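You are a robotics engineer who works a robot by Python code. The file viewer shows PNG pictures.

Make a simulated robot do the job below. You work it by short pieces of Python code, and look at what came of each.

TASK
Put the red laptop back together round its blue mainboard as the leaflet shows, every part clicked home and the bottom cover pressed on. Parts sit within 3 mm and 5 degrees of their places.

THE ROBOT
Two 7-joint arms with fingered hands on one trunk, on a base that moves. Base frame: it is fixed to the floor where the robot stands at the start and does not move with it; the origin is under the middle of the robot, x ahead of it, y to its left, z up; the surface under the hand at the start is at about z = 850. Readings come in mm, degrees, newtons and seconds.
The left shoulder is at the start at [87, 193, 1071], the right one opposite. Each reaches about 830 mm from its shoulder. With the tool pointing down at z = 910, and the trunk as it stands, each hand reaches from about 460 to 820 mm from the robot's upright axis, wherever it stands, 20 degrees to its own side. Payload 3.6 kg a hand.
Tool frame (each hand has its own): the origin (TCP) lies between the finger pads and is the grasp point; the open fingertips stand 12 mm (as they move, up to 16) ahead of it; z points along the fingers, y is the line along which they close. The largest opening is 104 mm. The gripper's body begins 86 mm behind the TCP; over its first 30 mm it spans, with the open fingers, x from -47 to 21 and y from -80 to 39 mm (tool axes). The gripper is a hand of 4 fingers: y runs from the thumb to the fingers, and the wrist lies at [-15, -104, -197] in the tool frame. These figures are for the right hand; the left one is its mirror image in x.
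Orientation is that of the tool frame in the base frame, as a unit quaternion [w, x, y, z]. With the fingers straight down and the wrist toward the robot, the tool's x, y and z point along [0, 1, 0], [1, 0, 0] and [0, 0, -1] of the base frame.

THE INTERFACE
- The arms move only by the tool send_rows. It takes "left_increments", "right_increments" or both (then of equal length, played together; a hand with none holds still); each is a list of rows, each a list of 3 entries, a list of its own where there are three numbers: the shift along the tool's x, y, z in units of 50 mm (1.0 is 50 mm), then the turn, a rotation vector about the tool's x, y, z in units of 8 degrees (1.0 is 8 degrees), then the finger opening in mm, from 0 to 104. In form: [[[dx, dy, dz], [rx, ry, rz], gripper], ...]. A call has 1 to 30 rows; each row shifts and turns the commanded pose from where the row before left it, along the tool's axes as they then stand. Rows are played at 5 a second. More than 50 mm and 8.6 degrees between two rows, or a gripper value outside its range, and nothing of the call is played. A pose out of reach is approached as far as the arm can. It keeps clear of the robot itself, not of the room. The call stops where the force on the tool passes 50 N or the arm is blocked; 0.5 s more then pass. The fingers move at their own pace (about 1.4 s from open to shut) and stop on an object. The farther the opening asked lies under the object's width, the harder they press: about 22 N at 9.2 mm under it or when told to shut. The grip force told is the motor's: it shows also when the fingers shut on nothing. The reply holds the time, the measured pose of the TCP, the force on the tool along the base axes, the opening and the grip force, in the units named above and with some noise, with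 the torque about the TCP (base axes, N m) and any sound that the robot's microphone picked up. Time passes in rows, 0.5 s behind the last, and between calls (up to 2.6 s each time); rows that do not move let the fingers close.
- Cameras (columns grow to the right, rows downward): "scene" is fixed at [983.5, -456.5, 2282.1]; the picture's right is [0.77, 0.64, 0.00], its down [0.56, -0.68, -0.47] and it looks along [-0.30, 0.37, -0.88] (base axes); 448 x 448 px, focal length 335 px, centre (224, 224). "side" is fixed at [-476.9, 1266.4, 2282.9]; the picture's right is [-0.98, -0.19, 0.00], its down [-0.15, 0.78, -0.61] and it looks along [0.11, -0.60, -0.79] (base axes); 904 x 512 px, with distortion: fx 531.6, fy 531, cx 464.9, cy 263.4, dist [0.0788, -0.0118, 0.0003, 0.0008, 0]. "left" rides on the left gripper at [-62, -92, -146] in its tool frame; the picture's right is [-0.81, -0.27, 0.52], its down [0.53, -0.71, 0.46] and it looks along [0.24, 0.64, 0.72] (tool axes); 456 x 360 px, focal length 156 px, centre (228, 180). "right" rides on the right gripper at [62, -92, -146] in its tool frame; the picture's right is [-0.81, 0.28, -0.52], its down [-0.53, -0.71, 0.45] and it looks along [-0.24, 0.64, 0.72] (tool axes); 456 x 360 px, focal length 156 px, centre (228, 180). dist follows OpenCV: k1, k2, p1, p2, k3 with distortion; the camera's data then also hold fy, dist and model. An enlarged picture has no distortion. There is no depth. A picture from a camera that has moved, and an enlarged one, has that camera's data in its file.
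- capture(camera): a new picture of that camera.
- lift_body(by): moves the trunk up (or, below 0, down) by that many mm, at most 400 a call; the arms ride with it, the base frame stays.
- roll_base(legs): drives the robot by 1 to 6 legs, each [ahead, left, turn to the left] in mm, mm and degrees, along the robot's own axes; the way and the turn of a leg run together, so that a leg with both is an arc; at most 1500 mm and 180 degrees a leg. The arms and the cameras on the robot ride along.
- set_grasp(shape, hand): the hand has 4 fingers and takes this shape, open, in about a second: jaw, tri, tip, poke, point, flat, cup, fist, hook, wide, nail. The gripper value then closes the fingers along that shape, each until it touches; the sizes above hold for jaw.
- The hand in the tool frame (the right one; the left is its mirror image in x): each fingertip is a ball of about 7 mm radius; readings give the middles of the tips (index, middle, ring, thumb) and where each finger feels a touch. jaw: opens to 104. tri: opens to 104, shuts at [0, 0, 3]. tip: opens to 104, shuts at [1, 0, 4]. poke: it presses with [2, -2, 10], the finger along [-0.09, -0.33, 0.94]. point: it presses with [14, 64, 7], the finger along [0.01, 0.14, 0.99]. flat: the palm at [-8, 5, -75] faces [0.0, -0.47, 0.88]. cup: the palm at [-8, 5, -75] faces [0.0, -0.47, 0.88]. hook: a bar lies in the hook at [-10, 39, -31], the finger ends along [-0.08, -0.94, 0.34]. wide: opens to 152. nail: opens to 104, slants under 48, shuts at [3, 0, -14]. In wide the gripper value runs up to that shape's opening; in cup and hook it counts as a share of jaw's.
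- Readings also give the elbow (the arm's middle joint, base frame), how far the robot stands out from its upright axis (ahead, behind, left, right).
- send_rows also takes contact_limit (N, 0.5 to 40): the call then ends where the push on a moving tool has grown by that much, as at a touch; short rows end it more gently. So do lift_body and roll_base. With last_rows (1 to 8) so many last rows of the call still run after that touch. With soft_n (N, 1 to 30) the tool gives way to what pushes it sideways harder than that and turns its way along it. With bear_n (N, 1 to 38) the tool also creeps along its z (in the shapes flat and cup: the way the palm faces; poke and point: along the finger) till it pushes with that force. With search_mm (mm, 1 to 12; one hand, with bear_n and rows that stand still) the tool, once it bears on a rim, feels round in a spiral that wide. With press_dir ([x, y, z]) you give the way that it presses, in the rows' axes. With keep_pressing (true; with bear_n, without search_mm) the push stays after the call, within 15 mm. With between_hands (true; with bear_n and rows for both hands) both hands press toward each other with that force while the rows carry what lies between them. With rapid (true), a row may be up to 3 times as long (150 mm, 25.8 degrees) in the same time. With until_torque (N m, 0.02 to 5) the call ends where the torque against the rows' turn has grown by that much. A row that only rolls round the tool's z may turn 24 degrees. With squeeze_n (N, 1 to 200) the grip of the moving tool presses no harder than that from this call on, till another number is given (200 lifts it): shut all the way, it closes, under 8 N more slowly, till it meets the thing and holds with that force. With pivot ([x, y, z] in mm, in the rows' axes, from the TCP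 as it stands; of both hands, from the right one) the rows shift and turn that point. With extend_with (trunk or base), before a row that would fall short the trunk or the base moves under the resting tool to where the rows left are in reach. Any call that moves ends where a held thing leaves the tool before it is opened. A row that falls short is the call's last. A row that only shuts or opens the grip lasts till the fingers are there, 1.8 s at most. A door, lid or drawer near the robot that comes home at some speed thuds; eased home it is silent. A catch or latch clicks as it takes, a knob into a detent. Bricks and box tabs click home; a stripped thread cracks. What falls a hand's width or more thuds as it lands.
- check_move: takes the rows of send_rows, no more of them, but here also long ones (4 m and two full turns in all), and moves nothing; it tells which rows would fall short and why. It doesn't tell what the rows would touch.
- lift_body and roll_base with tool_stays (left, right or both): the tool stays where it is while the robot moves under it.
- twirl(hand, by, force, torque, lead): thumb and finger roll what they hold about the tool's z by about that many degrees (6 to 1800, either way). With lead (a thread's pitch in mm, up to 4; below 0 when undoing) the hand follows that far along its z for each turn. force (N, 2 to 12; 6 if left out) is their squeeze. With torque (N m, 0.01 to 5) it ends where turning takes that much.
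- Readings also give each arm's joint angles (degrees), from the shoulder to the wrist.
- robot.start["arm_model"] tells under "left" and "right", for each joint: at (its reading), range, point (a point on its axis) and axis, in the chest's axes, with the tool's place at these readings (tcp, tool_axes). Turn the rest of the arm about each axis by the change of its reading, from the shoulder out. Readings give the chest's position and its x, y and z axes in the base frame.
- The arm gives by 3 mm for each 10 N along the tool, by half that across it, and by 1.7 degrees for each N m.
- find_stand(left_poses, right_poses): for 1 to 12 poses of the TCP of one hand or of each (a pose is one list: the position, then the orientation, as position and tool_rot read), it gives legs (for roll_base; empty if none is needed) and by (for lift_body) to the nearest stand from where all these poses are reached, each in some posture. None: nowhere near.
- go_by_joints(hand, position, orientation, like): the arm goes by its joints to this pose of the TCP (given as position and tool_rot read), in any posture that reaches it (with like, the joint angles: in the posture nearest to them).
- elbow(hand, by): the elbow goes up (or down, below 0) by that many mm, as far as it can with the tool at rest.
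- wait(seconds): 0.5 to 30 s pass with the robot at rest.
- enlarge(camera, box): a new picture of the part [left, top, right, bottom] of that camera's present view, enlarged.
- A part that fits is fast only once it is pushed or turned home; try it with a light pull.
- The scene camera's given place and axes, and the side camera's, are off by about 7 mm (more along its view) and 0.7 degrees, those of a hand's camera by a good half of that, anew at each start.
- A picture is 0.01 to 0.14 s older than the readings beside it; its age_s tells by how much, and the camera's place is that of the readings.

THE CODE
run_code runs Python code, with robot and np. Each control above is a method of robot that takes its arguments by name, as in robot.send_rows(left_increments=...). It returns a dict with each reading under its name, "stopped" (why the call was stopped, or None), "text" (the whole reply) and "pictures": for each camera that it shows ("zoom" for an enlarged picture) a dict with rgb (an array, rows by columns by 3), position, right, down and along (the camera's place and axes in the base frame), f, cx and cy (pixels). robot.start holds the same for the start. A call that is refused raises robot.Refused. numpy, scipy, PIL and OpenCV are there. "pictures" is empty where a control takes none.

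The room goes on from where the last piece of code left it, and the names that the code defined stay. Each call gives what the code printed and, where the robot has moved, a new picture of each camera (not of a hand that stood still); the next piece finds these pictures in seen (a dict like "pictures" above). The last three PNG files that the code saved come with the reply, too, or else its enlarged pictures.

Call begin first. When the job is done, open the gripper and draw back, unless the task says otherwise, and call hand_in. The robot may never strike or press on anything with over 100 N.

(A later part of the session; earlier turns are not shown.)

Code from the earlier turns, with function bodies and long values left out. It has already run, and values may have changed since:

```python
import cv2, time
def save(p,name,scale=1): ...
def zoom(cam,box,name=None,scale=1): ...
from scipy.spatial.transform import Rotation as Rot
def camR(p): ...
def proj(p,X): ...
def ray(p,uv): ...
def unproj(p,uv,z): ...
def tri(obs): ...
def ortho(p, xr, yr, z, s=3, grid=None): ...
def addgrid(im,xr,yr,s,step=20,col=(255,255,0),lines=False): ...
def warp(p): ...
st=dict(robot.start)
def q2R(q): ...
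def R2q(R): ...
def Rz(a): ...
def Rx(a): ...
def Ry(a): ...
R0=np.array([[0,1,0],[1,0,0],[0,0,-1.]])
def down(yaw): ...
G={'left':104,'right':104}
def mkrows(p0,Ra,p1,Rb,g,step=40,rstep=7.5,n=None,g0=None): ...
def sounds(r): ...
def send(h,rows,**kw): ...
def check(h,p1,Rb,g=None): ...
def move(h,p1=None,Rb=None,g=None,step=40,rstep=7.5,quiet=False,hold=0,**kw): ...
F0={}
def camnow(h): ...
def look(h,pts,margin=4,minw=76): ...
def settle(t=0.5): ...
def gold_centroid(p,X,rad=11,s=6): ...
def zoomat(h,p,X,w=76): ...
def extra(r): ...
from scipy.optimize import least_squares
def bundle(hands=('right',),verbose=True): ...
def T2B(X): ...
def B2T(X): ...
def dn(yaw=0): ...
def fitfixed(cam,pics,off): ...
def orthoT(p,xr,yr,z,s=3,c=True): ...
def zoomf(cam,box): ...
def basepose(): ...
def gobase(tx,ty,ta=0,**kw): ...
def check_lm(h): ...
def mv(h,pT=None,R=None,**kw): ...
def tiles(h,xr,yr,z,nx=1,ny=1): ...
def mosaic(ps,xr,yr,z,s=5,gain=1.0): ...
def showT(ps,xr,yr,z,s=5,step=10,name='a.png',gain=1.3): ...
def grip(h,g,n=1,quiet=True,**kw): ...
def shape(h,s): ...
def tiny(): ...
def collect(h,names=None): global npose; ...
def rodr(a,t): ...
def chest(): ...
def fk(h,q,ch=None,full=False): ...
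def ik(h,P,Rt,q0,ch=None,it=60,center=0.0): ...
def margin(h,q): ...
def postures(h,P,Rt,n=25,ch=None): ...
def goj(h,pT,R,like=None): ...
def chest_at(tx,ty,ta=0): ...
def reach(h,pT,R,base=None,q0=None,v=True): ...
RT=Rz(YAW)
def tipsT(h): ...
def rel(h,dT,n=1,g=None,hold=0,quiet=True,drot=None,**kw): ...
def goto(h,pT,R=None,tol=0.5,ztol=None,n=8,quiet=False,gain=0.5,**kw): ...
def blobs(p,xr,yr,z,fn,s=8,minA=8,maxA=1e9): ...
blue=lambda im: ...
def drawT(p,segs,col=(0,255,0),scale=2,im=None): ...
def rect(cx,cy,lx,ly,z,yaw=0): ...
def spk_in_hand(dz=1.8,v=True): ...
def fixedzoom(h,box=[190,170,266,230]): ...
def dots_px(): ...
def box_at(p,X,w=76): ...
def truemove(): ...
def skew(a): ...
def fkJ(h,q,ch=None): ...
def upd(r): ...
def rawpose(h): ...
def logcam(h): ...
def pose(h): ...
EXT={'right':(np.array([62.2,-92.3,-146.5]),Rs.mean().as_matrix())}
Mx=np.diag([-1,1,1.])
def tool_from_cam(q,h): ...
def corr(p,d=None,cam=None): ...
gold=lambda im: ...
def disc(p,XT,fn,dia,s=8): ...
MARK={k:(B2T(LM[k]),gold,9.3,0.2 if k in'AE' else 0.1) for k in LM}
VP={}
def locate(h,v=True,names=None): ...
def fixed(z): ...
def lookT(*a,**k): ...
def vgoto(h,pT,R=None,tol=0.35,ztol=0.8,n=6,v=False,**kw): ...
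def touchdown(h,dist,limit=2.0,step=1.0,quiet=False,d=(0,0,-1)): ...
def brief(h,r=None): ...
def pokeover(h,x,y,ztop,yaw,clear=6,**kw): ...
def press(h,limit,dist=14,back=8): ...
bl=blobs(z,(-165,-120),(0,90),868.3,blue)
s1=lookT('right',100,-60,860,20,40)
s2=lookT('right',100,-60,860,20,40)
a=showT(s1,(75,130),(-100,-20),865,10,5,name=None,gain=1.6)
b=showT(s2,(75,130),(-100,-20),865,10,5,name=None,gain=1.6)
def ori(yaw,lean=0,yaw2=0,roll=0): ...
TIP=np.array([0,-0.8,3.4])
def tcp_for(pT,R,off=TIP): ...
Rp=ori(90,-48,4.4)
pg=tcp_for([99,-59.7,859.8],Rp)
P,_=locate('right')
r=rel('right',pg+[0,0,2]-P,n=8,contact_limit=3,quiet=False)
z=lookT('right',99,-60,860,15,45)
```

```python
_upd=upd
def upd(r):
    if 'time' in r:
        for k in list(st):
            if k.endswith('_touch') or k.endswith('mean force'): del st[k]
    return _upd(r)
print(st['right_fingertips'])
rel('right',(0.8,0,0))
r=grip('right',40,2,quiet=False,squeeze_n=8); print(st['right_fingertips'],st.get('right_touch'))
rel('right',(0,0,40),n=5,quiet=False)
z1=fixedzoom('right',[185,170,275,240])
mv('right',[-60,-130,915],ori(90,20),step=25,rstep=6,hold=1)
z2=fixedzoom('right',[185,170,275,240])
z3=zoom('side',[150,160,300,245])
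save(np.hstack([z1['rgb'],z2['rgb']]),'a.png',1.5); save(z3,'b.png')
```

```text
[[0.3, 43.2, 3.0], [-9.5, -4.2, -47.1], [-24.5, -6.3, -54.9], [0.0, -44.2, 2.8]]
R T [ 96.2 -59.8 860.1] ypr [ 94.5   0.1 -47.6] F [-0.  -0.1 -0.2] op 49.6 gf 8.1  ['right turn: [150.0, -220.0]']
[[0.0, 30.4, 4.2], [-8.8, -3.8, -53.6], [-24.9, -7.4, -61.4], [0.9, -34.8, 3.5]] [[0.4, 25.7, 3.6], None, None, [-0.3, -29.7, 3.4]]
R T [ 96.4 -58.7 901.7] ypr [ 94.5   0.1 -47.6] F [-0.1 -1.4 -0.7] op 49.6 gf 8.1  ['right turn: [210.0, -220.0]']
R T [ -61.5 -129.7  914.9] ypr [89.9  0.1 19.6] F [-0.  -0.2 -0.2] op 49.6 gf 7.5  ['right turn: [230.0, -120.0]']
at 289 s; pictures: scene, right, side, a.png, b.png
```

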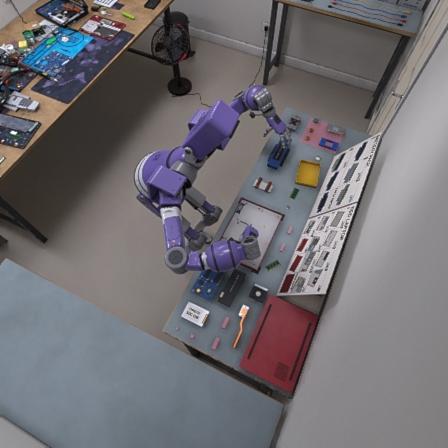

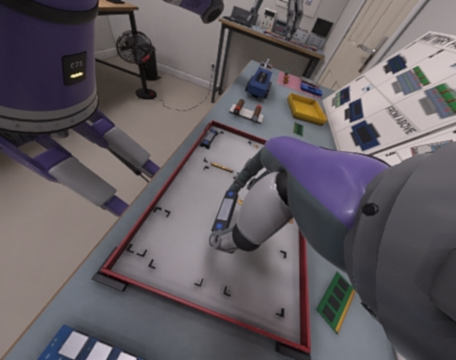

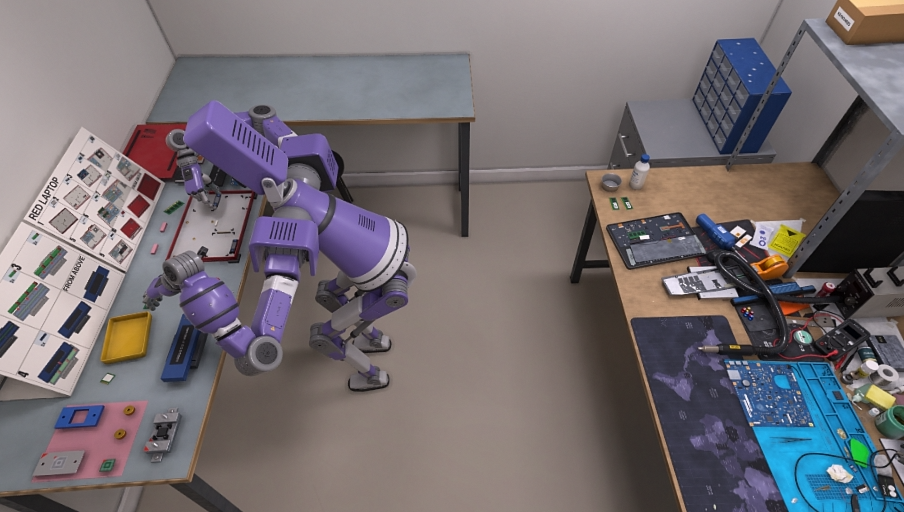

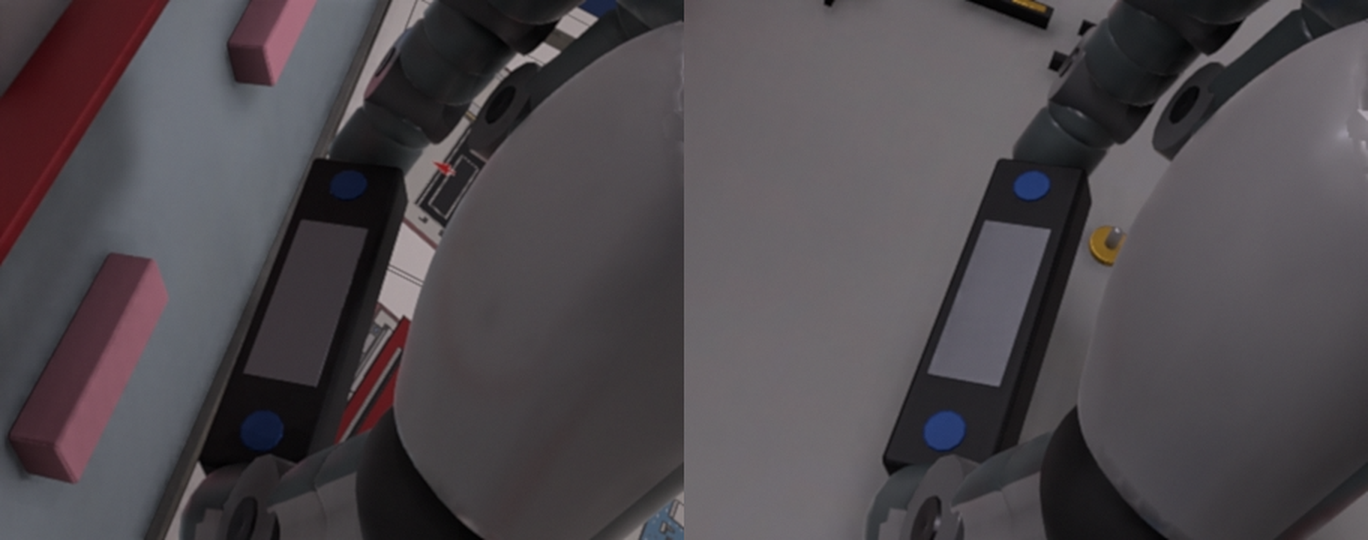

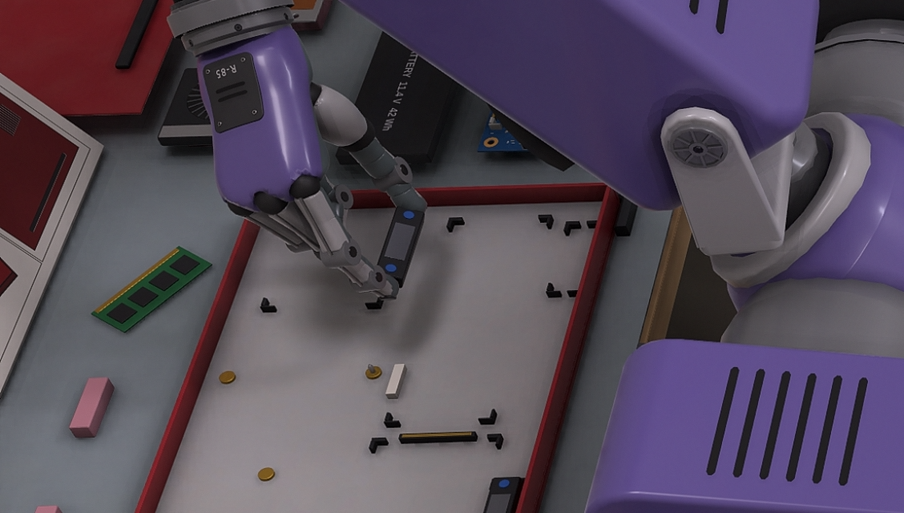

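```python
Rq=ori(90,27)
mv('right',[-88,-125,885],Rq,step=15,hold=1)
r=touchdown('right',20,2.0); print(st.get('right_touch'))
grip('right',58,2); grip('right',70,1,quiet=False)
rel('right',(0,0,25),n=3)
mv('right',[-80,-125,905],dn(90),hold=1)
P,_=locate('right'); z=lookT('right',-90,-125,868,20,40)
bl=blobs(z,(-120,-60),(-170,-80),868.3,blue); print(bl)
showT(z,(-115,-65),(-170,-80),868,10,5,gain=1.6);
```

```text
R T [ -86.5 -126.4  884.9] ypr [89.9 -0.1 26.9] F [-0.   0.4 -0.1] op 49.5 gf 8.6  ['right turn: [230.0, -120.0]']
R T [ -87.  -125.1  871.5] ypr [89.8  0.  26.8] F [-0.3  0.5  0.4] op 50.1 gf 7.7 STOP stopped in row 15 (right hand): the force on the tool changed by as much as was asked; the commanded ['right turn: [230.0, -120.0]']
[[0.4, 26.4, 4.6], None, None, [0.1, -31.2, 2.5]]
R T [ -87.1 -125.1  871.4] ypr [89.8  0.  26.8] F [-0.4  0.5 -0.2] op 71.8 gf 0.1  ['right turn: [230.0, -120.0]']
R T [ -80.5 -125.1  904.4] ypr [90.2 -0.   0. ] F [-0.2  0.3 -0.5] op 70.9 gf 0.1  ['right turn: [60.0, -160.0]']
 loc [] d [0. 0. 0. 0. 0. 0.] rms None TCP [ -80.35 -125.12  905.4 ] ypr [90.24 -0.    0.  ] est [ -80.5 -125.1  904.4]
[[ -85.7  -149.39   26.66]
 [ -86.32 -105.35   26.05]]
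at 298 s; pictures: scene, right, side, a.png
```

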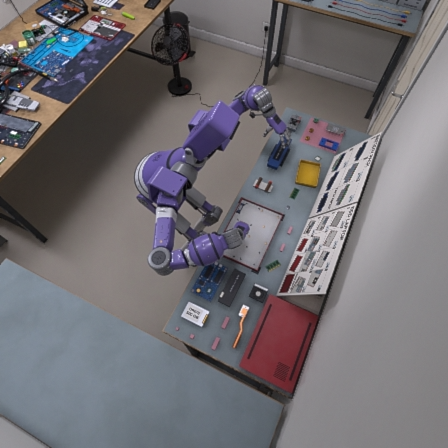

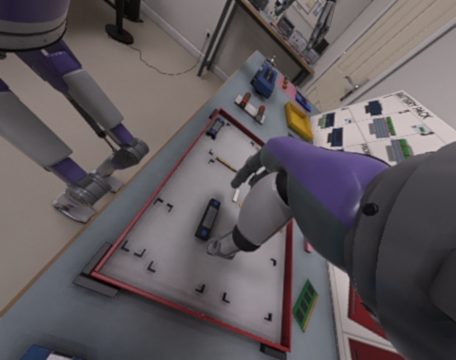

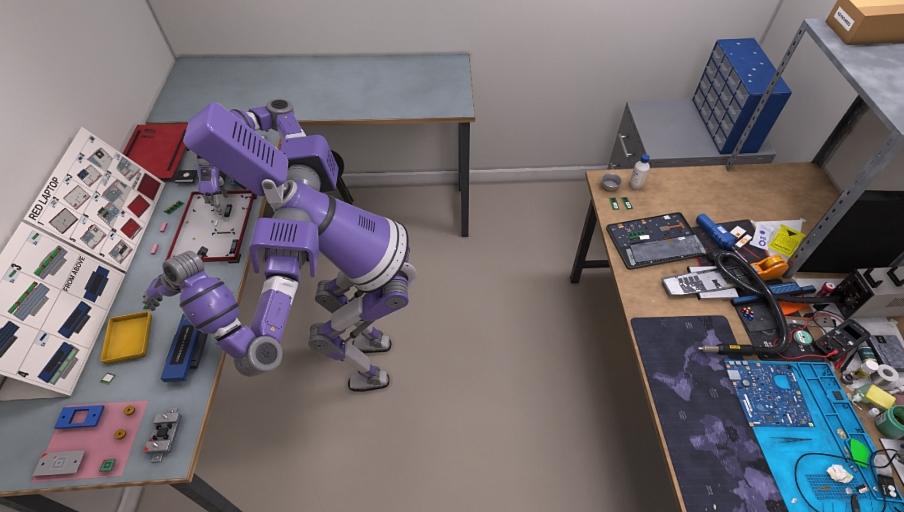

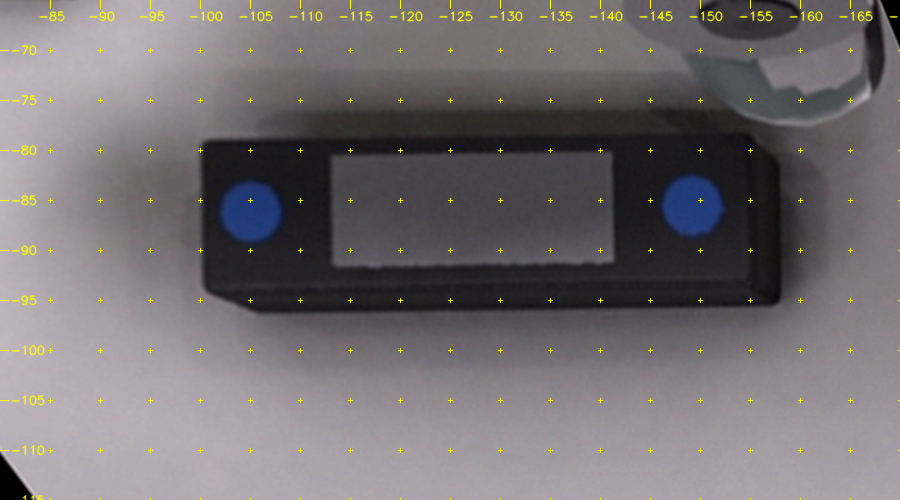

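```python
def Lmask(campos,corner,sx,sy,z0,hgt,xr,yr,s,zp,t=1.9,arm=6.1):
    """corner: inner corner; sx,sy: outward signs"""
    H=int(round((xr[1]-xr[0])*s));W=int(round((yr[1]-yr[0])*s)); m=np.zeros((H,W),np.uint8)
    for ax in(0,1):
        pts=[]
        for a in(t,-arm):
            for b,z in((0,z0),(t,z0),(t,z0+hgt),(t*0.55,z0+hgt),(0,z0+hgt-1.5)):
                pts.append([corner[0]+sx*(a if ax==0 else b),corner[1]+sy*(b if ax==0 else a),z])
        pts=np.array(pts); d=pts-campos; P=campos+d*((zp-campos[2])/d[:,2])[:,None]
        uv=np.stack([(yr[1]-P[:,1])*s-.5,(xr[1]-P[:,0])*s-.5],1)
        cv2.fillConvexPoly(m,cv2.convexHull((uv*16).round().astype(np.int32)),255,cv2.LINE_AA,4)
    return m.astype(np.float32)/255
def bracket(p,corner,sx,sy,z0=859,hgt=4.5,sign=-1,s=8,rng=3.5,minq=0.8,**kw):
    cp=B2T(corr(p)['position']); zp=z0+hgt/2; c=np.array(corner[:2])-2.1*np.array([sx,sy])
    par=np.abs((c-cp[:2])/(cp[2]-zp))*hgt/2; hw=np.ceil(5.5+np.minimum(par,5))
    xr=(c[0]-hw[0],c[0]+hw[0]);yr=(c[1]-hw[1],c[1]+hw[1])
    T_=cv2.GaussianBlur(Lmask(cp,corner,sx,sy,z0,hgt,xr,yr,s,zp,**kw),(0,0),1.5)*sign
    im=orthoT(p,(xr[0]-rng,xr[1]+rng),(yr[0]-rng,yr[1]+rng),zp,s).astype(np.float32)
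    if (im.sum(2)==0).mean()>0.02: return None,0
    g=im[...,0] if sign>0 else im.mean(2)
    if sign<0: g=np.minimum(g,np.percentile(g,45))
    r=cv2.matchTemplate(g,T_,cv2.TM_CCOEFF_NORMED); i,j=np.unravel_index(r.argmax(),r.shape)
    if r[i,j]<minq or i in(0,r.shape[0]-1) or j in(0,r.shape[1]-1): return None,r[i,j]
    di=0.5*(r[i-1,j]-r[i+1,j])/(r[i-1,j]-2*r[i,j]+r[i+1,j]); dj=0.5*(r[i,j-1]-r[i,j+1])/(r[i,j-1]-2*r[i,j]+r[i,j+1])
    return np.array([corner[0]+rng-(i+di)/s,corner[1]+rng-(j+dj)/s,zp]),r[i,j]
SEAT={'sl':(-143.7,42.9,16.6,56.5),'sr':(-143.7,-167.1,16.6,56.5),'dr':(-93.8,29.7,71,100.8),'ba':(-91.9,-118,59,167.5),'fa':(1,-166,66.7,68.5)}
BR={}
for k,(cx,cy,lx,ly) in SEAT.items():
    for sx in(1,-1):
        for sy in(1,-1): BR[k+('f' if sx>0 else 'n')+('l' if sy>0 else 'r')]=[np.array([cx+sx*lx/2,cy+sy*ly/2,861.25]),sx,sy]
del BR['slfl'],BR['slfr'],BR['slnl'],BR['slnr']
SURV={k:[] for k in BR}; SURV['S1']=[];SURV['S2']=[]
def survey(h):
    locate(h); q=VP[h]['fix']; c=dict(camnow(h)); c.update(q)
    for k,(X,sx,sy) in BR.items():
        z=zoomat(h,c,T2B(X))
        if z is None: continue
        P,ql=bracket(fixed(z),X,sx,sy)
        if P is not None: SURV[k].append(P[:2])
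    for k,X in(('S1',[-143.6,64.9,868.3]),('S2',[-143.6,20.9,868.3])):
        z=zoomat(h,c,T2B(X))
        P=None if z is None else disc(fixed(z),X,blue,6.0)
        if P is not None: SURV[k].append(P[:2])
for pp,yw in [([-30,-240,960],10),([20,-170,960],60),([40,-100,950],90)]:
    mv('right',pp,dn(yw),hold=1,quiet=True); survey('right')
for k in BR:
    P,ql=bracket(F0['cA'],*BR[k],minq=0.7)
    print(k,np.round(SURV[k],2).tolist(),'scene',None if P is None else np.round(P[:2],2))
print(np.round(SURV['S1'],2).tolist(),np.round(SURV['S2'],2).tolist()); tiny()
```

```text
loc ['B', 'C', 'A', 'E'] d [-0.31  0.43 -0.11 -0.03  0.04  0.08] rms 0.18 TCP [ -29.96 -239.97  959.61] ypr [10.04  0.14  0.32] est [ -29.9 -240.   958.6]
 loc ['B', 'C', 'D', 'A', 'E'] d [-0.41  0.92 -1.01  0.03  0.05  0.05] rms 0.2 TCP [  19.86 -168.91  961.38] ypr [60.14  0.05  0.03] est [  19.7 -168.4  960.4]
 loc ['B', 'C', 'D', 'A', 'E'] d [-0.36  0.45  1.02 -0.1  -0.04 -0.  ] rms 0.19 TCP [  39.39 -101.73  950.89] ypr [89.88 -0.07  0.04] est [  39.7 -102.4  950.4]
srfl [[-135.27, -138.64], [-135.05, -138.77], [-134.77, -138.45]] scene [-134.97 -138.73]
srfr [[-135.25, -195.17], [-135.02, -195.3]] scene [-134.82 -195.34]
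srnl [[-151.98, -138.73], [-151.66, -138.82]] scene [-151.85 -138.68]
srnr [[-151.96, -195.21]] scene [-151.82 -195.34]
drfl [[-58.47, 79.98], [-58.34, 79.99]] scene [-58.33  80.05]
drfr [[-58.56, -20.67], [-58.43, -20.74], [-58.28, -20.63]] scene [-58.29 -20.56]
drnl [[-129.07, 79.82], [-128.82, 79.93]] scene [-128.91   79.85]
drnr [[-129.0, -20.83], [-128.77, -20.7]] scene [-128.83  -20.65]
bafl [[-62.57, -36.38], [-62.44, -36.47], [-62.22, -36.36]] scene [-62.27 -36.36]
bafr [[-62.59, -201.6], [-62.37, -201.76], [-62.09, -201.42]] scene [ -62.01 -201.75]
banl [[-120.98, -36.55], [-120.74, -36.41]] scene [-120.8   -36.45]
banr [[-121.1, -201.62], [-120.78, -201.8]] scene [-120.62 -201.73]
fafl [[33.98, -133.55], [34.17, -133.62], [34.25, -133.48]] scene [  34.57 -133.61]
fafr [[33.96, -200.08], [34.25, -199.87]] scene [  34.66 -200.21]
fanl [[-32.43, -133.54], [-32.3, -133.68], [-32.06, -133.53]] scene [ -31.95 -133.76]
fanr [[-32.42, -200.08], [-32.27, -200.21], [-32.01, -199.91]] scene [ -31.94 -200.16]
[[-143.79, 64.96], [-143.69, 65.03]] [[-143.72, 20.93], [-143.64, 21.03]]
at 304 s; pictures: scene, right, side, t.png
```

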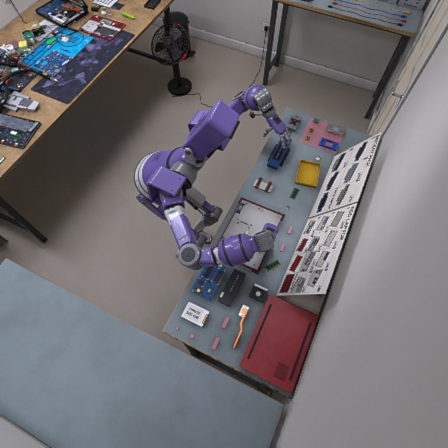

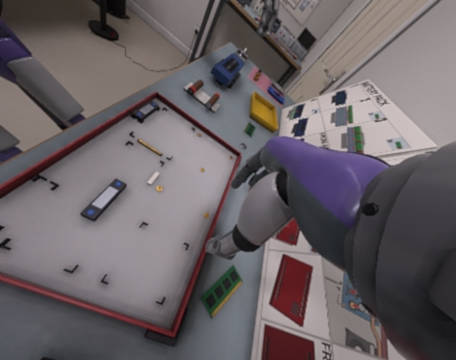

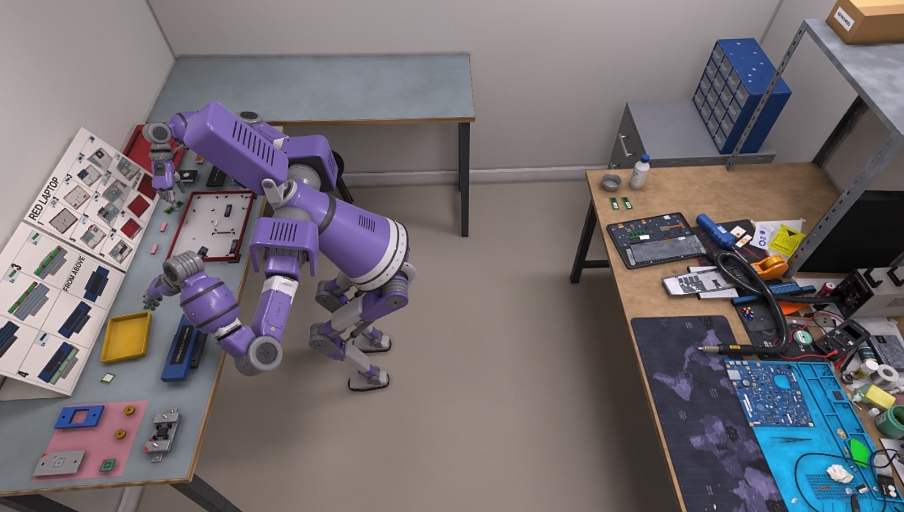

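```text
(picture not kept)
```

```python
for k in BR:
    P,_=bracket(F0['cA'],*BR[k],minq=0.7); BR[k][0][:2]=np.mean(SURV[k]+[P[:2]-[0.1,0]],0)
SEAT={'sl':(-143.7,43.0),'sr':(-143.45,-167.0),'dr':(-93.65,29.6),'ba':(-91.6,-119.05),'fa':(1.0,-166.8)}
MARK['S1']=(np.array([-143.72,65.0,868.3]),blue,6.0,0.15); MARK['S2']=(np.array([-143.7,21.0,868.3]),blue,6.0,0.15)
HANDPOLY=np.array([[245,228],[262,175],[272,145],[456,150],[456,360],[395,360],[352,262],[292,210]],np.float32)
BRKW={}
def locate(h,v=True,nmax=7,skip=()):
    c=camnow(h); c=dict(c); c['cam']=h; q0=corr(c); obs=[]; cp=B2T(q0['position'])
    cand=[(k,MARK[k][0]) for k in MARK]+[(k,BR[k][0]) for k in BR]
    tp=B2T(pose(h)[0])
    cand.sort(key=lambda a:np.linalg.norm(a[1][:2]-(cp[:2]+tp[:2])/2))
    for k,XT in cand:
        if len(obs)>=nmax: break
        if any(k.startswith(s_) for s_ in skip): continue
        d=XT-cp
        if -d[2]/np.linalg.norm(d)<0.42: continue
        uv=proj(q0,T2B(XT)); u=uv[0] if h=='right' else 456-uv[0]
        if cv2.pointPolygonTest(HANDPOLY,(float(u),float(uv[1])),False)>0: continue
        z=zoomat(h,q0,T2B(XT))
        if z is None: continue
        if k in MARK: P=disc(z,XT,*MARK[k][1:3]); sg=MARK[k][3]; X=XT
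        else:
            P,ql=bracket(z,*BR[k],minq=0.88,**BRKW.get(k,{})); sg=0.15; X=XT
            if P is not None: X=np.array([XT[0],XT[1],P[2]])
        if P is not None: obs.append((k,T2B(X),ray(corr(z),proj(corr(z),T2B(P)))@camR(q0).T,sg))
    R0_=camR(q0); p0_=np.asarray(q0['position'])
    def res(x):
        R=Rot.from_rotvec(x[3:],degrees=True).as_matrix()@R0_; out=[]
        for k,X,dc,sg in obs: out+=list(np.cross(R@(X-p0_-x[:3]),dc)/sg)
        return np.array(out+list(x[:3]/0.7)+list(x[3:]/0.09))
    s=least_squares(res,np.zeros(6),loss='soft_l1',f_scale=1.5); x=s.x
    R=Rot.from_rotvec(x[3:],degrees=True).as_matrix()@R0_
    fix=dict(position=p0_+x[:3],right=R[0],down=R[1],along=R[2])
    P,Rt=tool_from_cam(fix,h); VP[h]=dict(fix=fix,P=P,R=Rt,key=tuple(c['position']),n=len(obs))
    if v: print(' loc',' '.join(o[0] for o in obs),'rms',round(float(np.sqrt(np.mean(s.fun[:-6]**2))),2) if obs else None,'TCP',np.round(B2T(P),2),'ypr',np.round(Rot.from_matrix(RT.T@Rt@R0.T).as_euler('ZYX',degrees=True),2),'est',np.round(B2T(pose(h)[0]),1))
    return B2T(P),Rt
P,_=locate('right'); z=lookT('right',-86,-127,868,15,35)
bl=blobs(z,(-110,-60),(-170,-80),868.3,blue); print(bl); cB=bl.mean(0)[:2]; d=bl[0]-bl[1]; yB=np.degrees(np.arctan(-d[0]/d[1])); print(cB,yB)
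mv('right',[cB[0],cB[1]+1,890],dn(90+yB),quiet=True,g=68)
vgoto('right',[cB[0],cB[1]+1.2,877],dn(90+yB),tol=0.5,n=3)
touchdown('right',10,1.5); locate('right'); tiny()
```

```text
loc fafl fanl fafr fanr B E bafr rms 0.2 TCP [  39.29 -101.83  951.18] ypr [89.86 -0.02  0.04] est [  39.7 -102.4  950.4]
[[ -86.24 -149.05   28.39]
 [ -86.99 -105.17   28.75]]
[ -86.62 -127.11] 0.9865587777292004
 vgoto it 2 marks 7 TCP [ -86.86 -125.72  877.15] err [ 0.25 -0.19 -0.15] rot [-0.06  0.15  0.08] F [0.1, -0.1, 0.6]
R T [ -86.7 -126.7  870.2] ypr [91.  -0.1 -0.1] F [-1.4  0.1  0.4] op 68.9 gf 0.2 STOP stopped in row 8 (right hand): the force on the tool changed by as much as was asked; the commanded  ['right turn: [60.0, -160.0]']
 loc srfr banr srfl srnl fanr banl drnr rms 0.31 TCP [ -86.24 -126.3   871.51] ypr [90.91 -0.11 -0.09] est [ -86.7 -126.7  870.2]
at 309 s; pictures: scene, right, side, t.png
```

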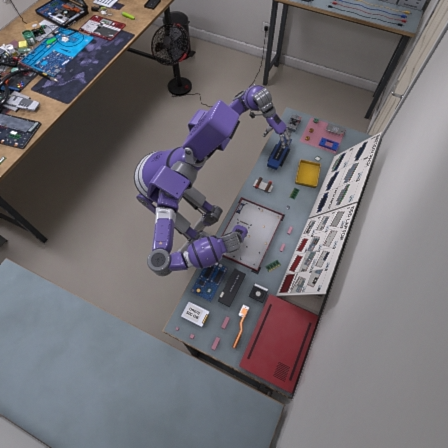

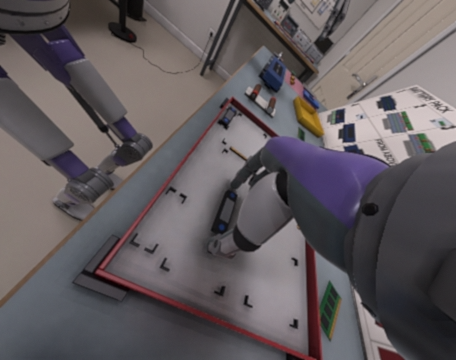

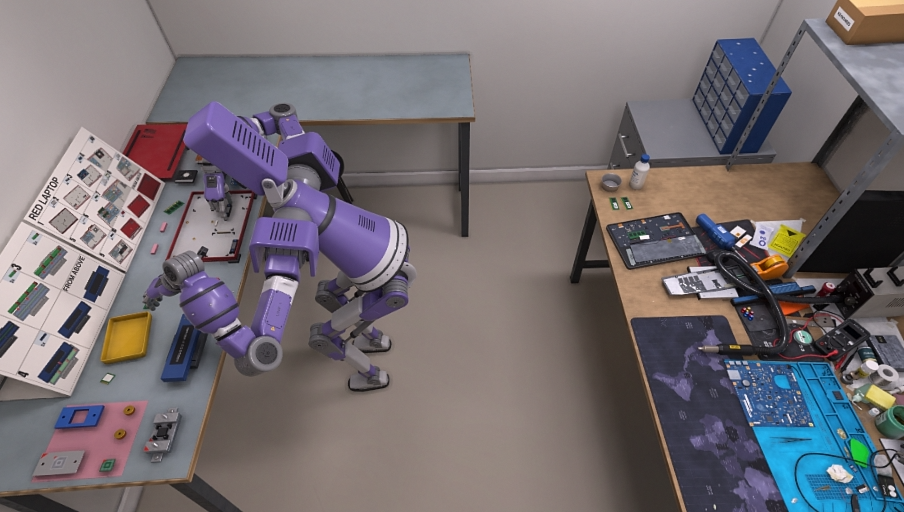

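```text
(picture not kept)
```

```python
EXT['right']=(np.array([62.3,-92.4,-147.2]),EXT['right'][1]); EXT['left']=(Mx@EXT['right'][0],EXT['left'][1])
r=grip('right',40,2,quiet=False,squeeze_n=8); print(st['right_fingertips'],st.get('right_touch'))
P,Rt=locate('right'); z=lookT('right',cB[0],cB[1],868,15,35)
bl=blobs(z,(-110,-60),(-170,-80),868.3,blue); print(bl,'dz',P[2]-868.3); dzB=P[2]-868.3
rel('right',(0,0,22),n=3,quiet=False)
mv('right',[-143.5,-166,892],dn(90),step=20,hold=1)
P,Rt=locate('right'); z=lookT('right',P[0],P[1],P[2],14,36)
bl=blobs(z,(P[0]-20,P[0]+20),(P[1]-45,P[1]+45),P[2]-dzB,blue); print(bl[:,:2]-P[:2],bl[:,2])
xr=(round(P[0])-20,round(P[0])+20);yr=(round(P[1])-40,round(P[1])+40)
showT(z,xr,yr,P[2]-dzB-0.3,10,5,gain=1.8);
```

```text
R T [ -86.7 -126.3  870.9] ypr [91.  -0.2 -0.1] F [-0.7  1.   2.5] op 50.4 gf 7.7  ['right turn: [60.0, -160.0]']
[[-0.4, 32.6, 4.0], [-8.9, -4.8, -54.7], [-25.3, -7.0, -62.8], [-0.1, -33.7, 2.9]] [[-0.3, 29.4, 6.3], None, None, [0.0, -29.3, 2.1]]
 loc srfr banr srfl srnl fanr banl drnr rms 0.3 TCP [ -86.3  -125.91  871.25] ypr [90.94 -0.17 -0.08] est [ -86.7 -126.3  870.9]
[[ -85.87 -148.04   19.36]
 [ -87.18 -105.25   12.2 ]] dz 2.947216685624653
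R T [ -87.4 -128.3  893.1] ypr [91.  -0.1 -0.1] F [0.5 0.3 0.4] op 50.3 gf 8.4  ['right turn: [60.0, -160.0]']
R T [-144.4 -165.5  891.6] ypr [89.8  0.1  0.1] F [ 0.1  0.1 -0.3] op 50.3 gf 8.0  ['right turn: [30.0, -170.0]']
 loc bafr fanr fanl drnr fafr fafl S2 rms 0.42 TCP [-143.63 -165.24  892.03] ypr [89.93  0.19  0.13] est [-144.4 -165.5  891.6]
[[  0.1   20.9 ]
 [ -0.15 -22.13]] [24.62 19.08]
at 313 s; pictures: scene, right, side, a.png
```

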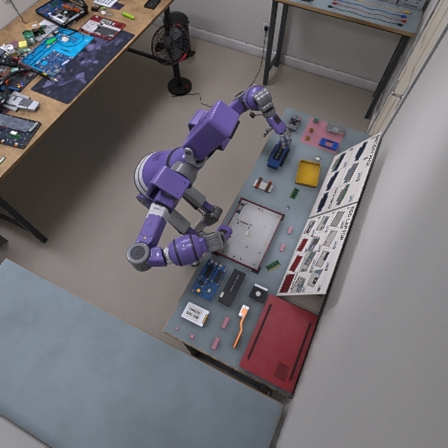

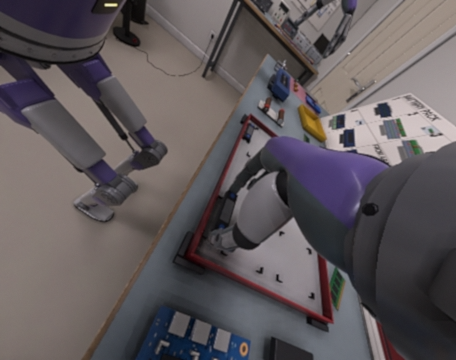

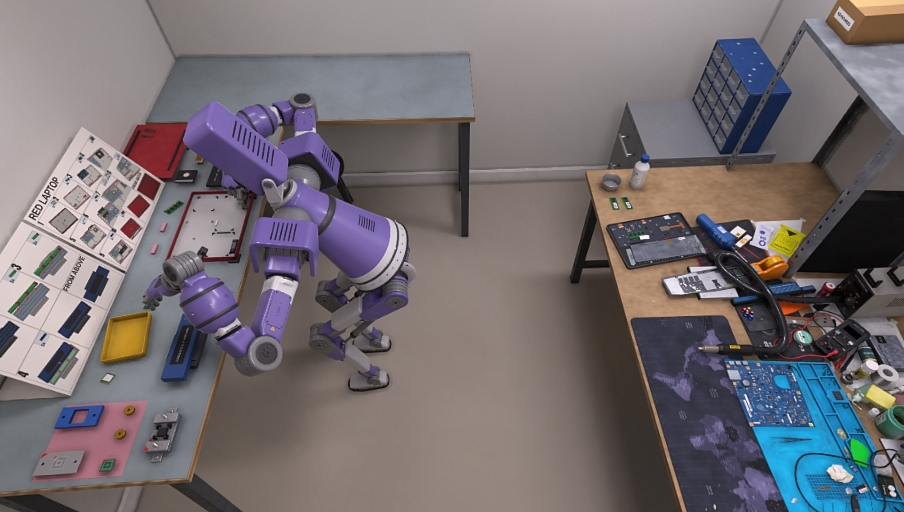

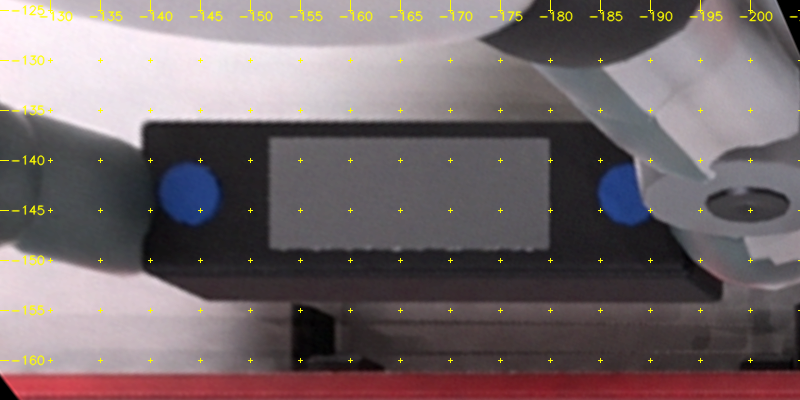

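```python
vgoto('right',[-143.5,-165.9,877.5],dn(90),tol=0.3,skip=()) if False else vgoto('right',[-143.5,-165.9,877.5],dn(90),tol=0.3)
r=touchdown('right',8,2.5); P,_=locate('right',skip=('sr',)); print(st.get('right_touch'))
z=lookT('right',P[0],P[1],P[2],14,36)
bl=blobs(z,(P[0]-20,P[0]+20),(P[1]-45,P[1]+45),P[2]-dzB,blue); print(bl)
showT(z,(-165,-125),(-205,-125),P[2]-dzB,10,5,gain=1.8);
```

```text
vgoto it 6 marks 7 TCP [-143.58 -165.31  878.02] err [ 0.08 -0.59 -0.52] rot [ 0.21 -0.18  0.08] F [-0.2, -0.1, 0.6]
R T [-143.8 -166.7  871.9] ypr [89.8  0.1  0.2] F [ 0.8 -0.2  0.9] op 49.8 gf 8.0 STOP stopped in row 8 (right hand): the force on the tool changed by as much as was asked; the commanded  ['right turn: [30.0, -170.0]']
 loc bafr fanr fanl drnr fafr S2 rms 0.49 TCP [-143.97 -165.67  872.09] ypr [89.9   0.13  0.06] est [-143.8 -166.7  871.9]
[[1.1, 28.1, 4.5], None, None, [-1.3, -28.1, 2.9]]
[[-143.29 -187.52   21.38]
 [-143.57 -144.49   21.2 ]]
at 318 s; pictures: scene, right, side, a.png
```

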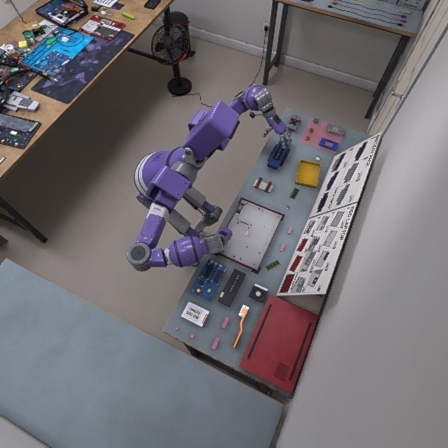

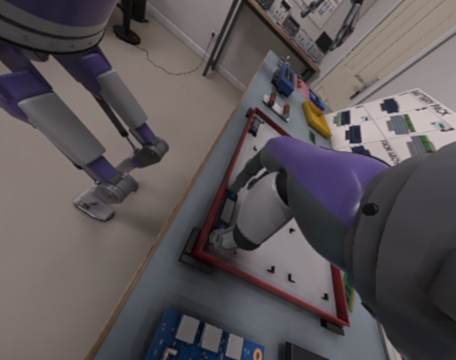

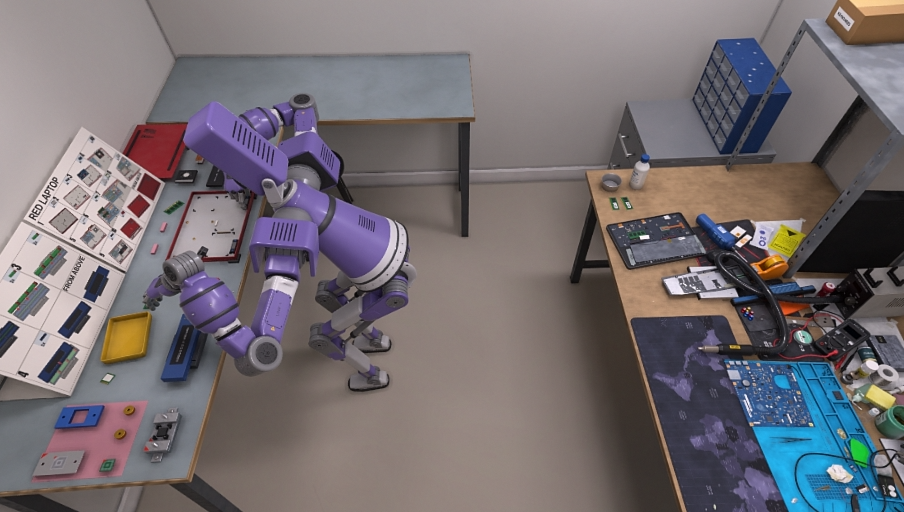

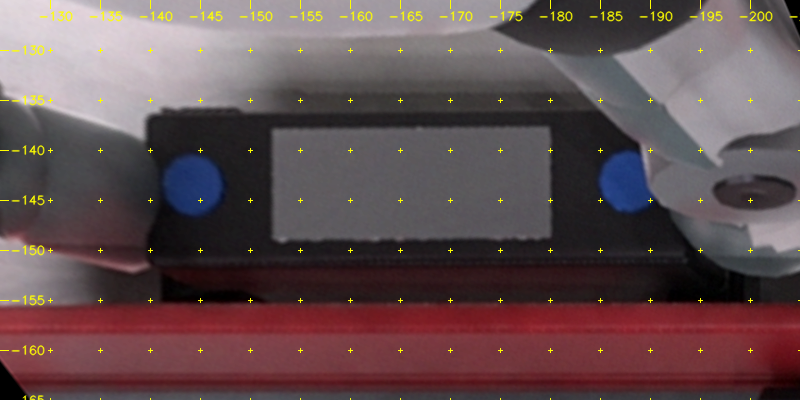

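```python
grip('right',60,2,quiet=False); grip('right',66,1)
rel('right',(0,0,12),n=2); rel('right',(15,0,25),n=2,hold=1)
for k in ['srfl','srfr','srnl','srnr']: BR.pop(k,None)
P,_=locate('right'); z=lookT('right',-143.5,-167,864,14,36)
bl=blobs(z,(-165,-120),(-210,-120),868.3,blue); print(bl)
showT(z,(-165,-125),(-205,-125),868,10,5,gain=1.8)
ok=len(bl)==2 and np.linalg.norm(bl.mean(0)[:2]-SEAT['sr'])<1.3
if ok:
    shape('right','poke'); G['right']=0
    pokeover('right',-143.5,-167,868,90); press('right',12)
```

```text
R T [-143.7 -166.7  871.3] ypr [89.8  0.1  0.2] F [-1.1  0.1 -1.1] op 60.9 gf 0.0  ['right turn: [30.0, -170.0]']
 loc bafr fanr banl fafr drnr fafl S2 rms 0.43 TCP [-128.   -165.69  908.1 ] ypr [89.96  0.11  0.22] est [-128.6 -166.5  907.9]
[[-143.21 -144.48   26.77]
 [-143.12 -188.39   26.14]]
R T [-142.  -168.3  876.7] ypr [89.8  0.1  0.3] F [-0.6 -2.   5.3] op 0.3 gf 0.0 STOP stopped in row 20 (right hand): the force on the tool changed by as much as was asked; the commanded ['right turn: [40.0, -170.0]', 'heard: snap']
at 331 s; pictures: scene, right, side, a.png
```

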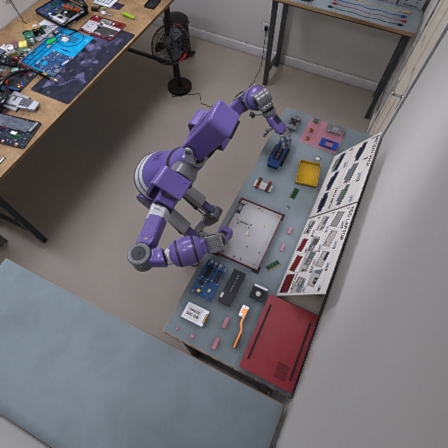

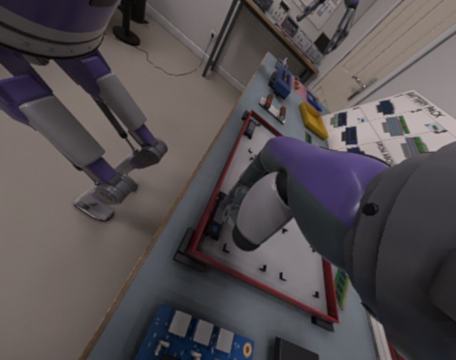

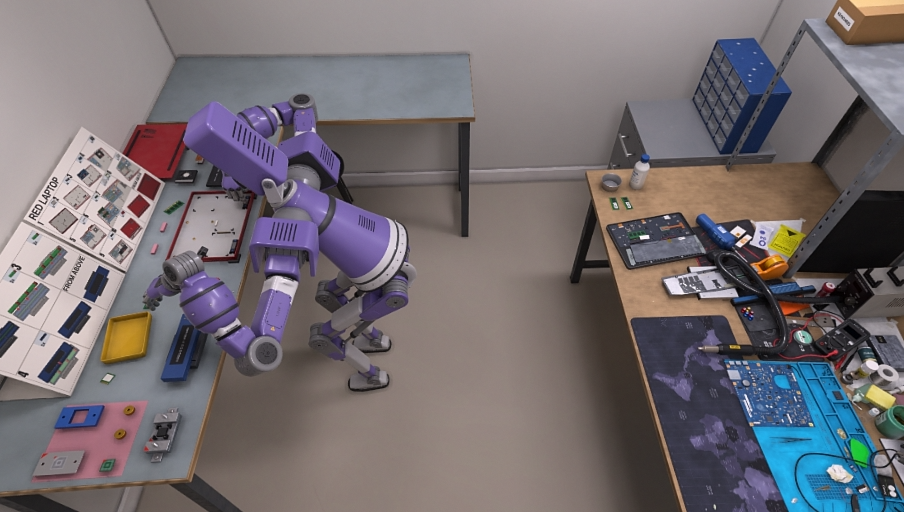

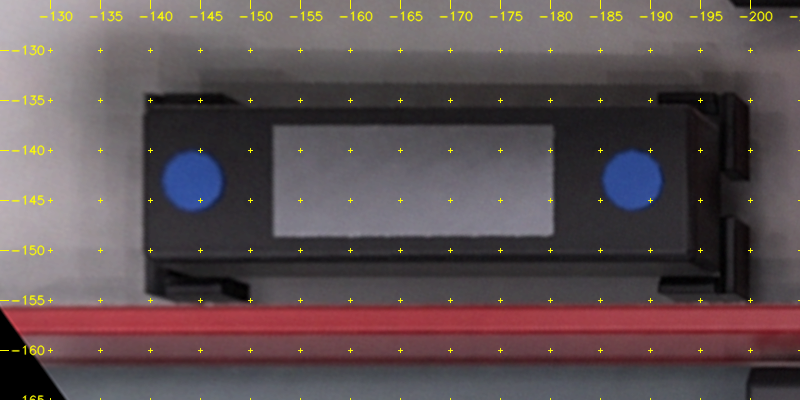

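```python
MARK['S3']=(np.array([-143.45,-145.0,868.3]),blue,6.0,0.2); MARK['S4']=(np.array([-143.45,-189.0,868.3]),blue,6.0,0.2)
mv('right',[-80,-200,960],dn(60),quiet=True)
for b in [(-580,-80),(-600,-60)]:
    for pT in [[-135,-352,872],[-22,0,872]]: reach('right',pT,dn(0),b)
gobase(-590,-80,0)
shape('right','tip')
copper=lambda im:(im[...,0]-im[...,2]>25)&(im[...,0]>1.25*im[...,2])
MB=[];ringobs={'H1':[],'H2':[],'G':[]}
approx={'H1':[-70,-276,862],'H2':[-157,-429,862],'G':[-134,-417,862.5]}
for pp,R in [([-60,-400,940],dn(10)),([-130,-450,960],dn(30)),([10,-330,950],dn(90)),([0,-290,930],dn(20)@np.eye(3))]:
    mv('right',pp,R,hold=1,quiet=True); locate('right')
    t=tiles('right',(-170,-55),(-445,-260),863,2,2); MB.append(t)
    c=dict(camnow('right')); c.update(VP['right']['fix'])
    for k,X in approx.items():
        z=zoomat('right',c,T2B(X))
        if z is None: continue
        z=fixed(z); P=disc(z,X,copper,16 if k=='G' else 9.0)
        if P is not None: ringobs[k].append((corr(z),proj(corr(z),T2B(P))))
for k,o in ringobs.items():
    if len(o)>1: X,e=tri(o); print(k,len(o),B2T(X),np.round(e,2))
tiny()
```

```text
r [-135, -352, 872] [ 98.  84. -62. 138.  59. -72.  58.] err 0.0 marg 6 elbow [-433. -581. 1054.]
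r [-22, 0, 872] [127.  10. -93.  95.  55. -85.  87.] err 0.0 marg 30 elbow [-182. -299. 1081.]
r [-135, -352, 872] [ 98.  84. -62. 132.  60. -69.  53.] err 0.0 marg 12 elbow [-453. -561. 1054.]
r [-22, 0, 872] [125.  13. -91.  93.  54. -84.  83.] err 0.0 marg 31 elbow [-203. -294. 1072.]
base (array([-590.75,  -79.11]), -0.15000000000000036) None [] [467.0, 285.0, 572.0, 569.0]
 loc banr bafr fanr fafr fanl fafl E rms 0.31 TCP [ -60.54 -399.92  939.65] ypr [10.07 -0.06 -0.06] est [ -60.9 -399.8  939.8]
 loc banr S4 bafr fanr S3 fafr fanl rms 0.52 TCP [-129.   -449.87  959.65] ypr [30.27 -0.18  0.21] est [-129.2 -449.7  959.7]
 loc fafl B rms 0.65 TCP [   9.57 -331.43  949.9 ] ypr [89.66  0.18  0.15] est [   9.8 -331.8  950. ]
 loc bafr fanr banr fafr fanl fafl E rms 0.36 TCP [   0.45 -290.14  931.1 ] ypr [20.11 -0.53 -0.36] est [   0.3 -290.3  931.2]
H1 3 [ -69.37 -272.61  858.4 ] [0.58 0.45 0.28]
H2 2 [-157.99 -427.19  859.75] [0.13 0.13]
G 2 [-135.27 -416.02  860.88] [0.15 0.15]
at 346 s; pictures: scene, right, left, side, t.png
```

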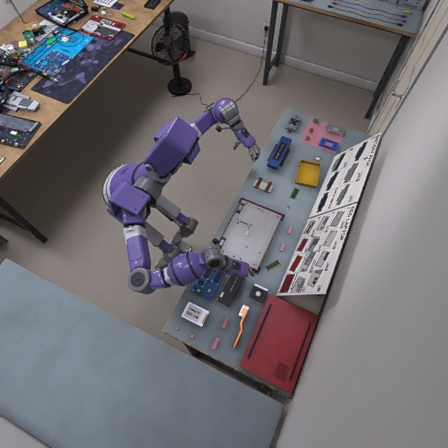

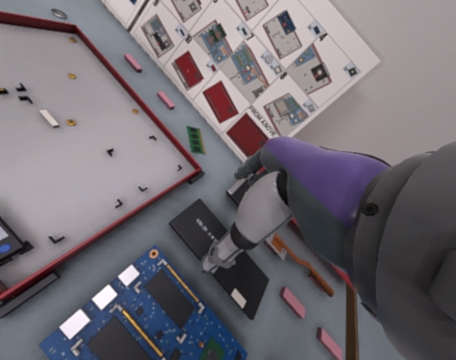

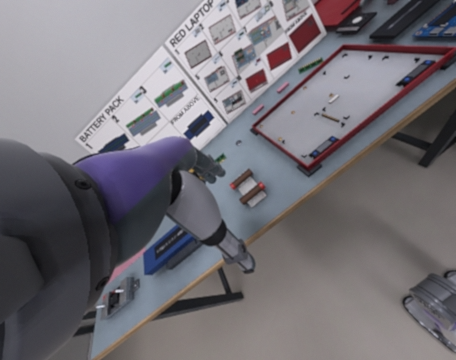

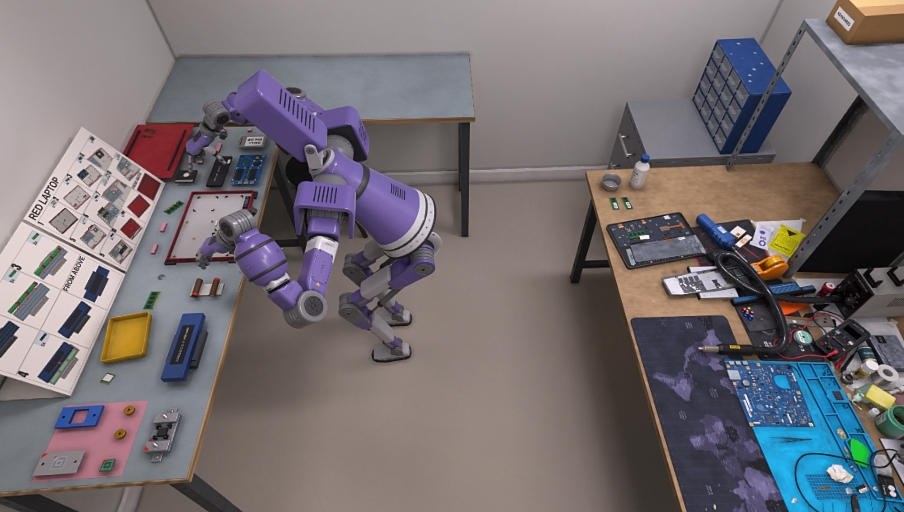

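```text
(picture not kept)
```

```python
for t in MB: print(B2T(corr(t[0])['position']))
xr=(-170,-55);yr=(-445,-260)
showT(MB[0],xr,yr,859.5,8,name='a.png')
ims=[showT(MB[i],(-165,-95),(-400,-330),859.5,10,5,name=None,gain=1.4) for i in(1,2)]
save(np.hstack(ims),'b.png')
```

```text
[-162.78 -356.51 1082.32]
[-240.48 -445.46 1103.42]
[ -52.68 -423.55 1093.42]
[-108.52 -263.67 1072.93]
at 346 s; pictures: a.png, b.png
```

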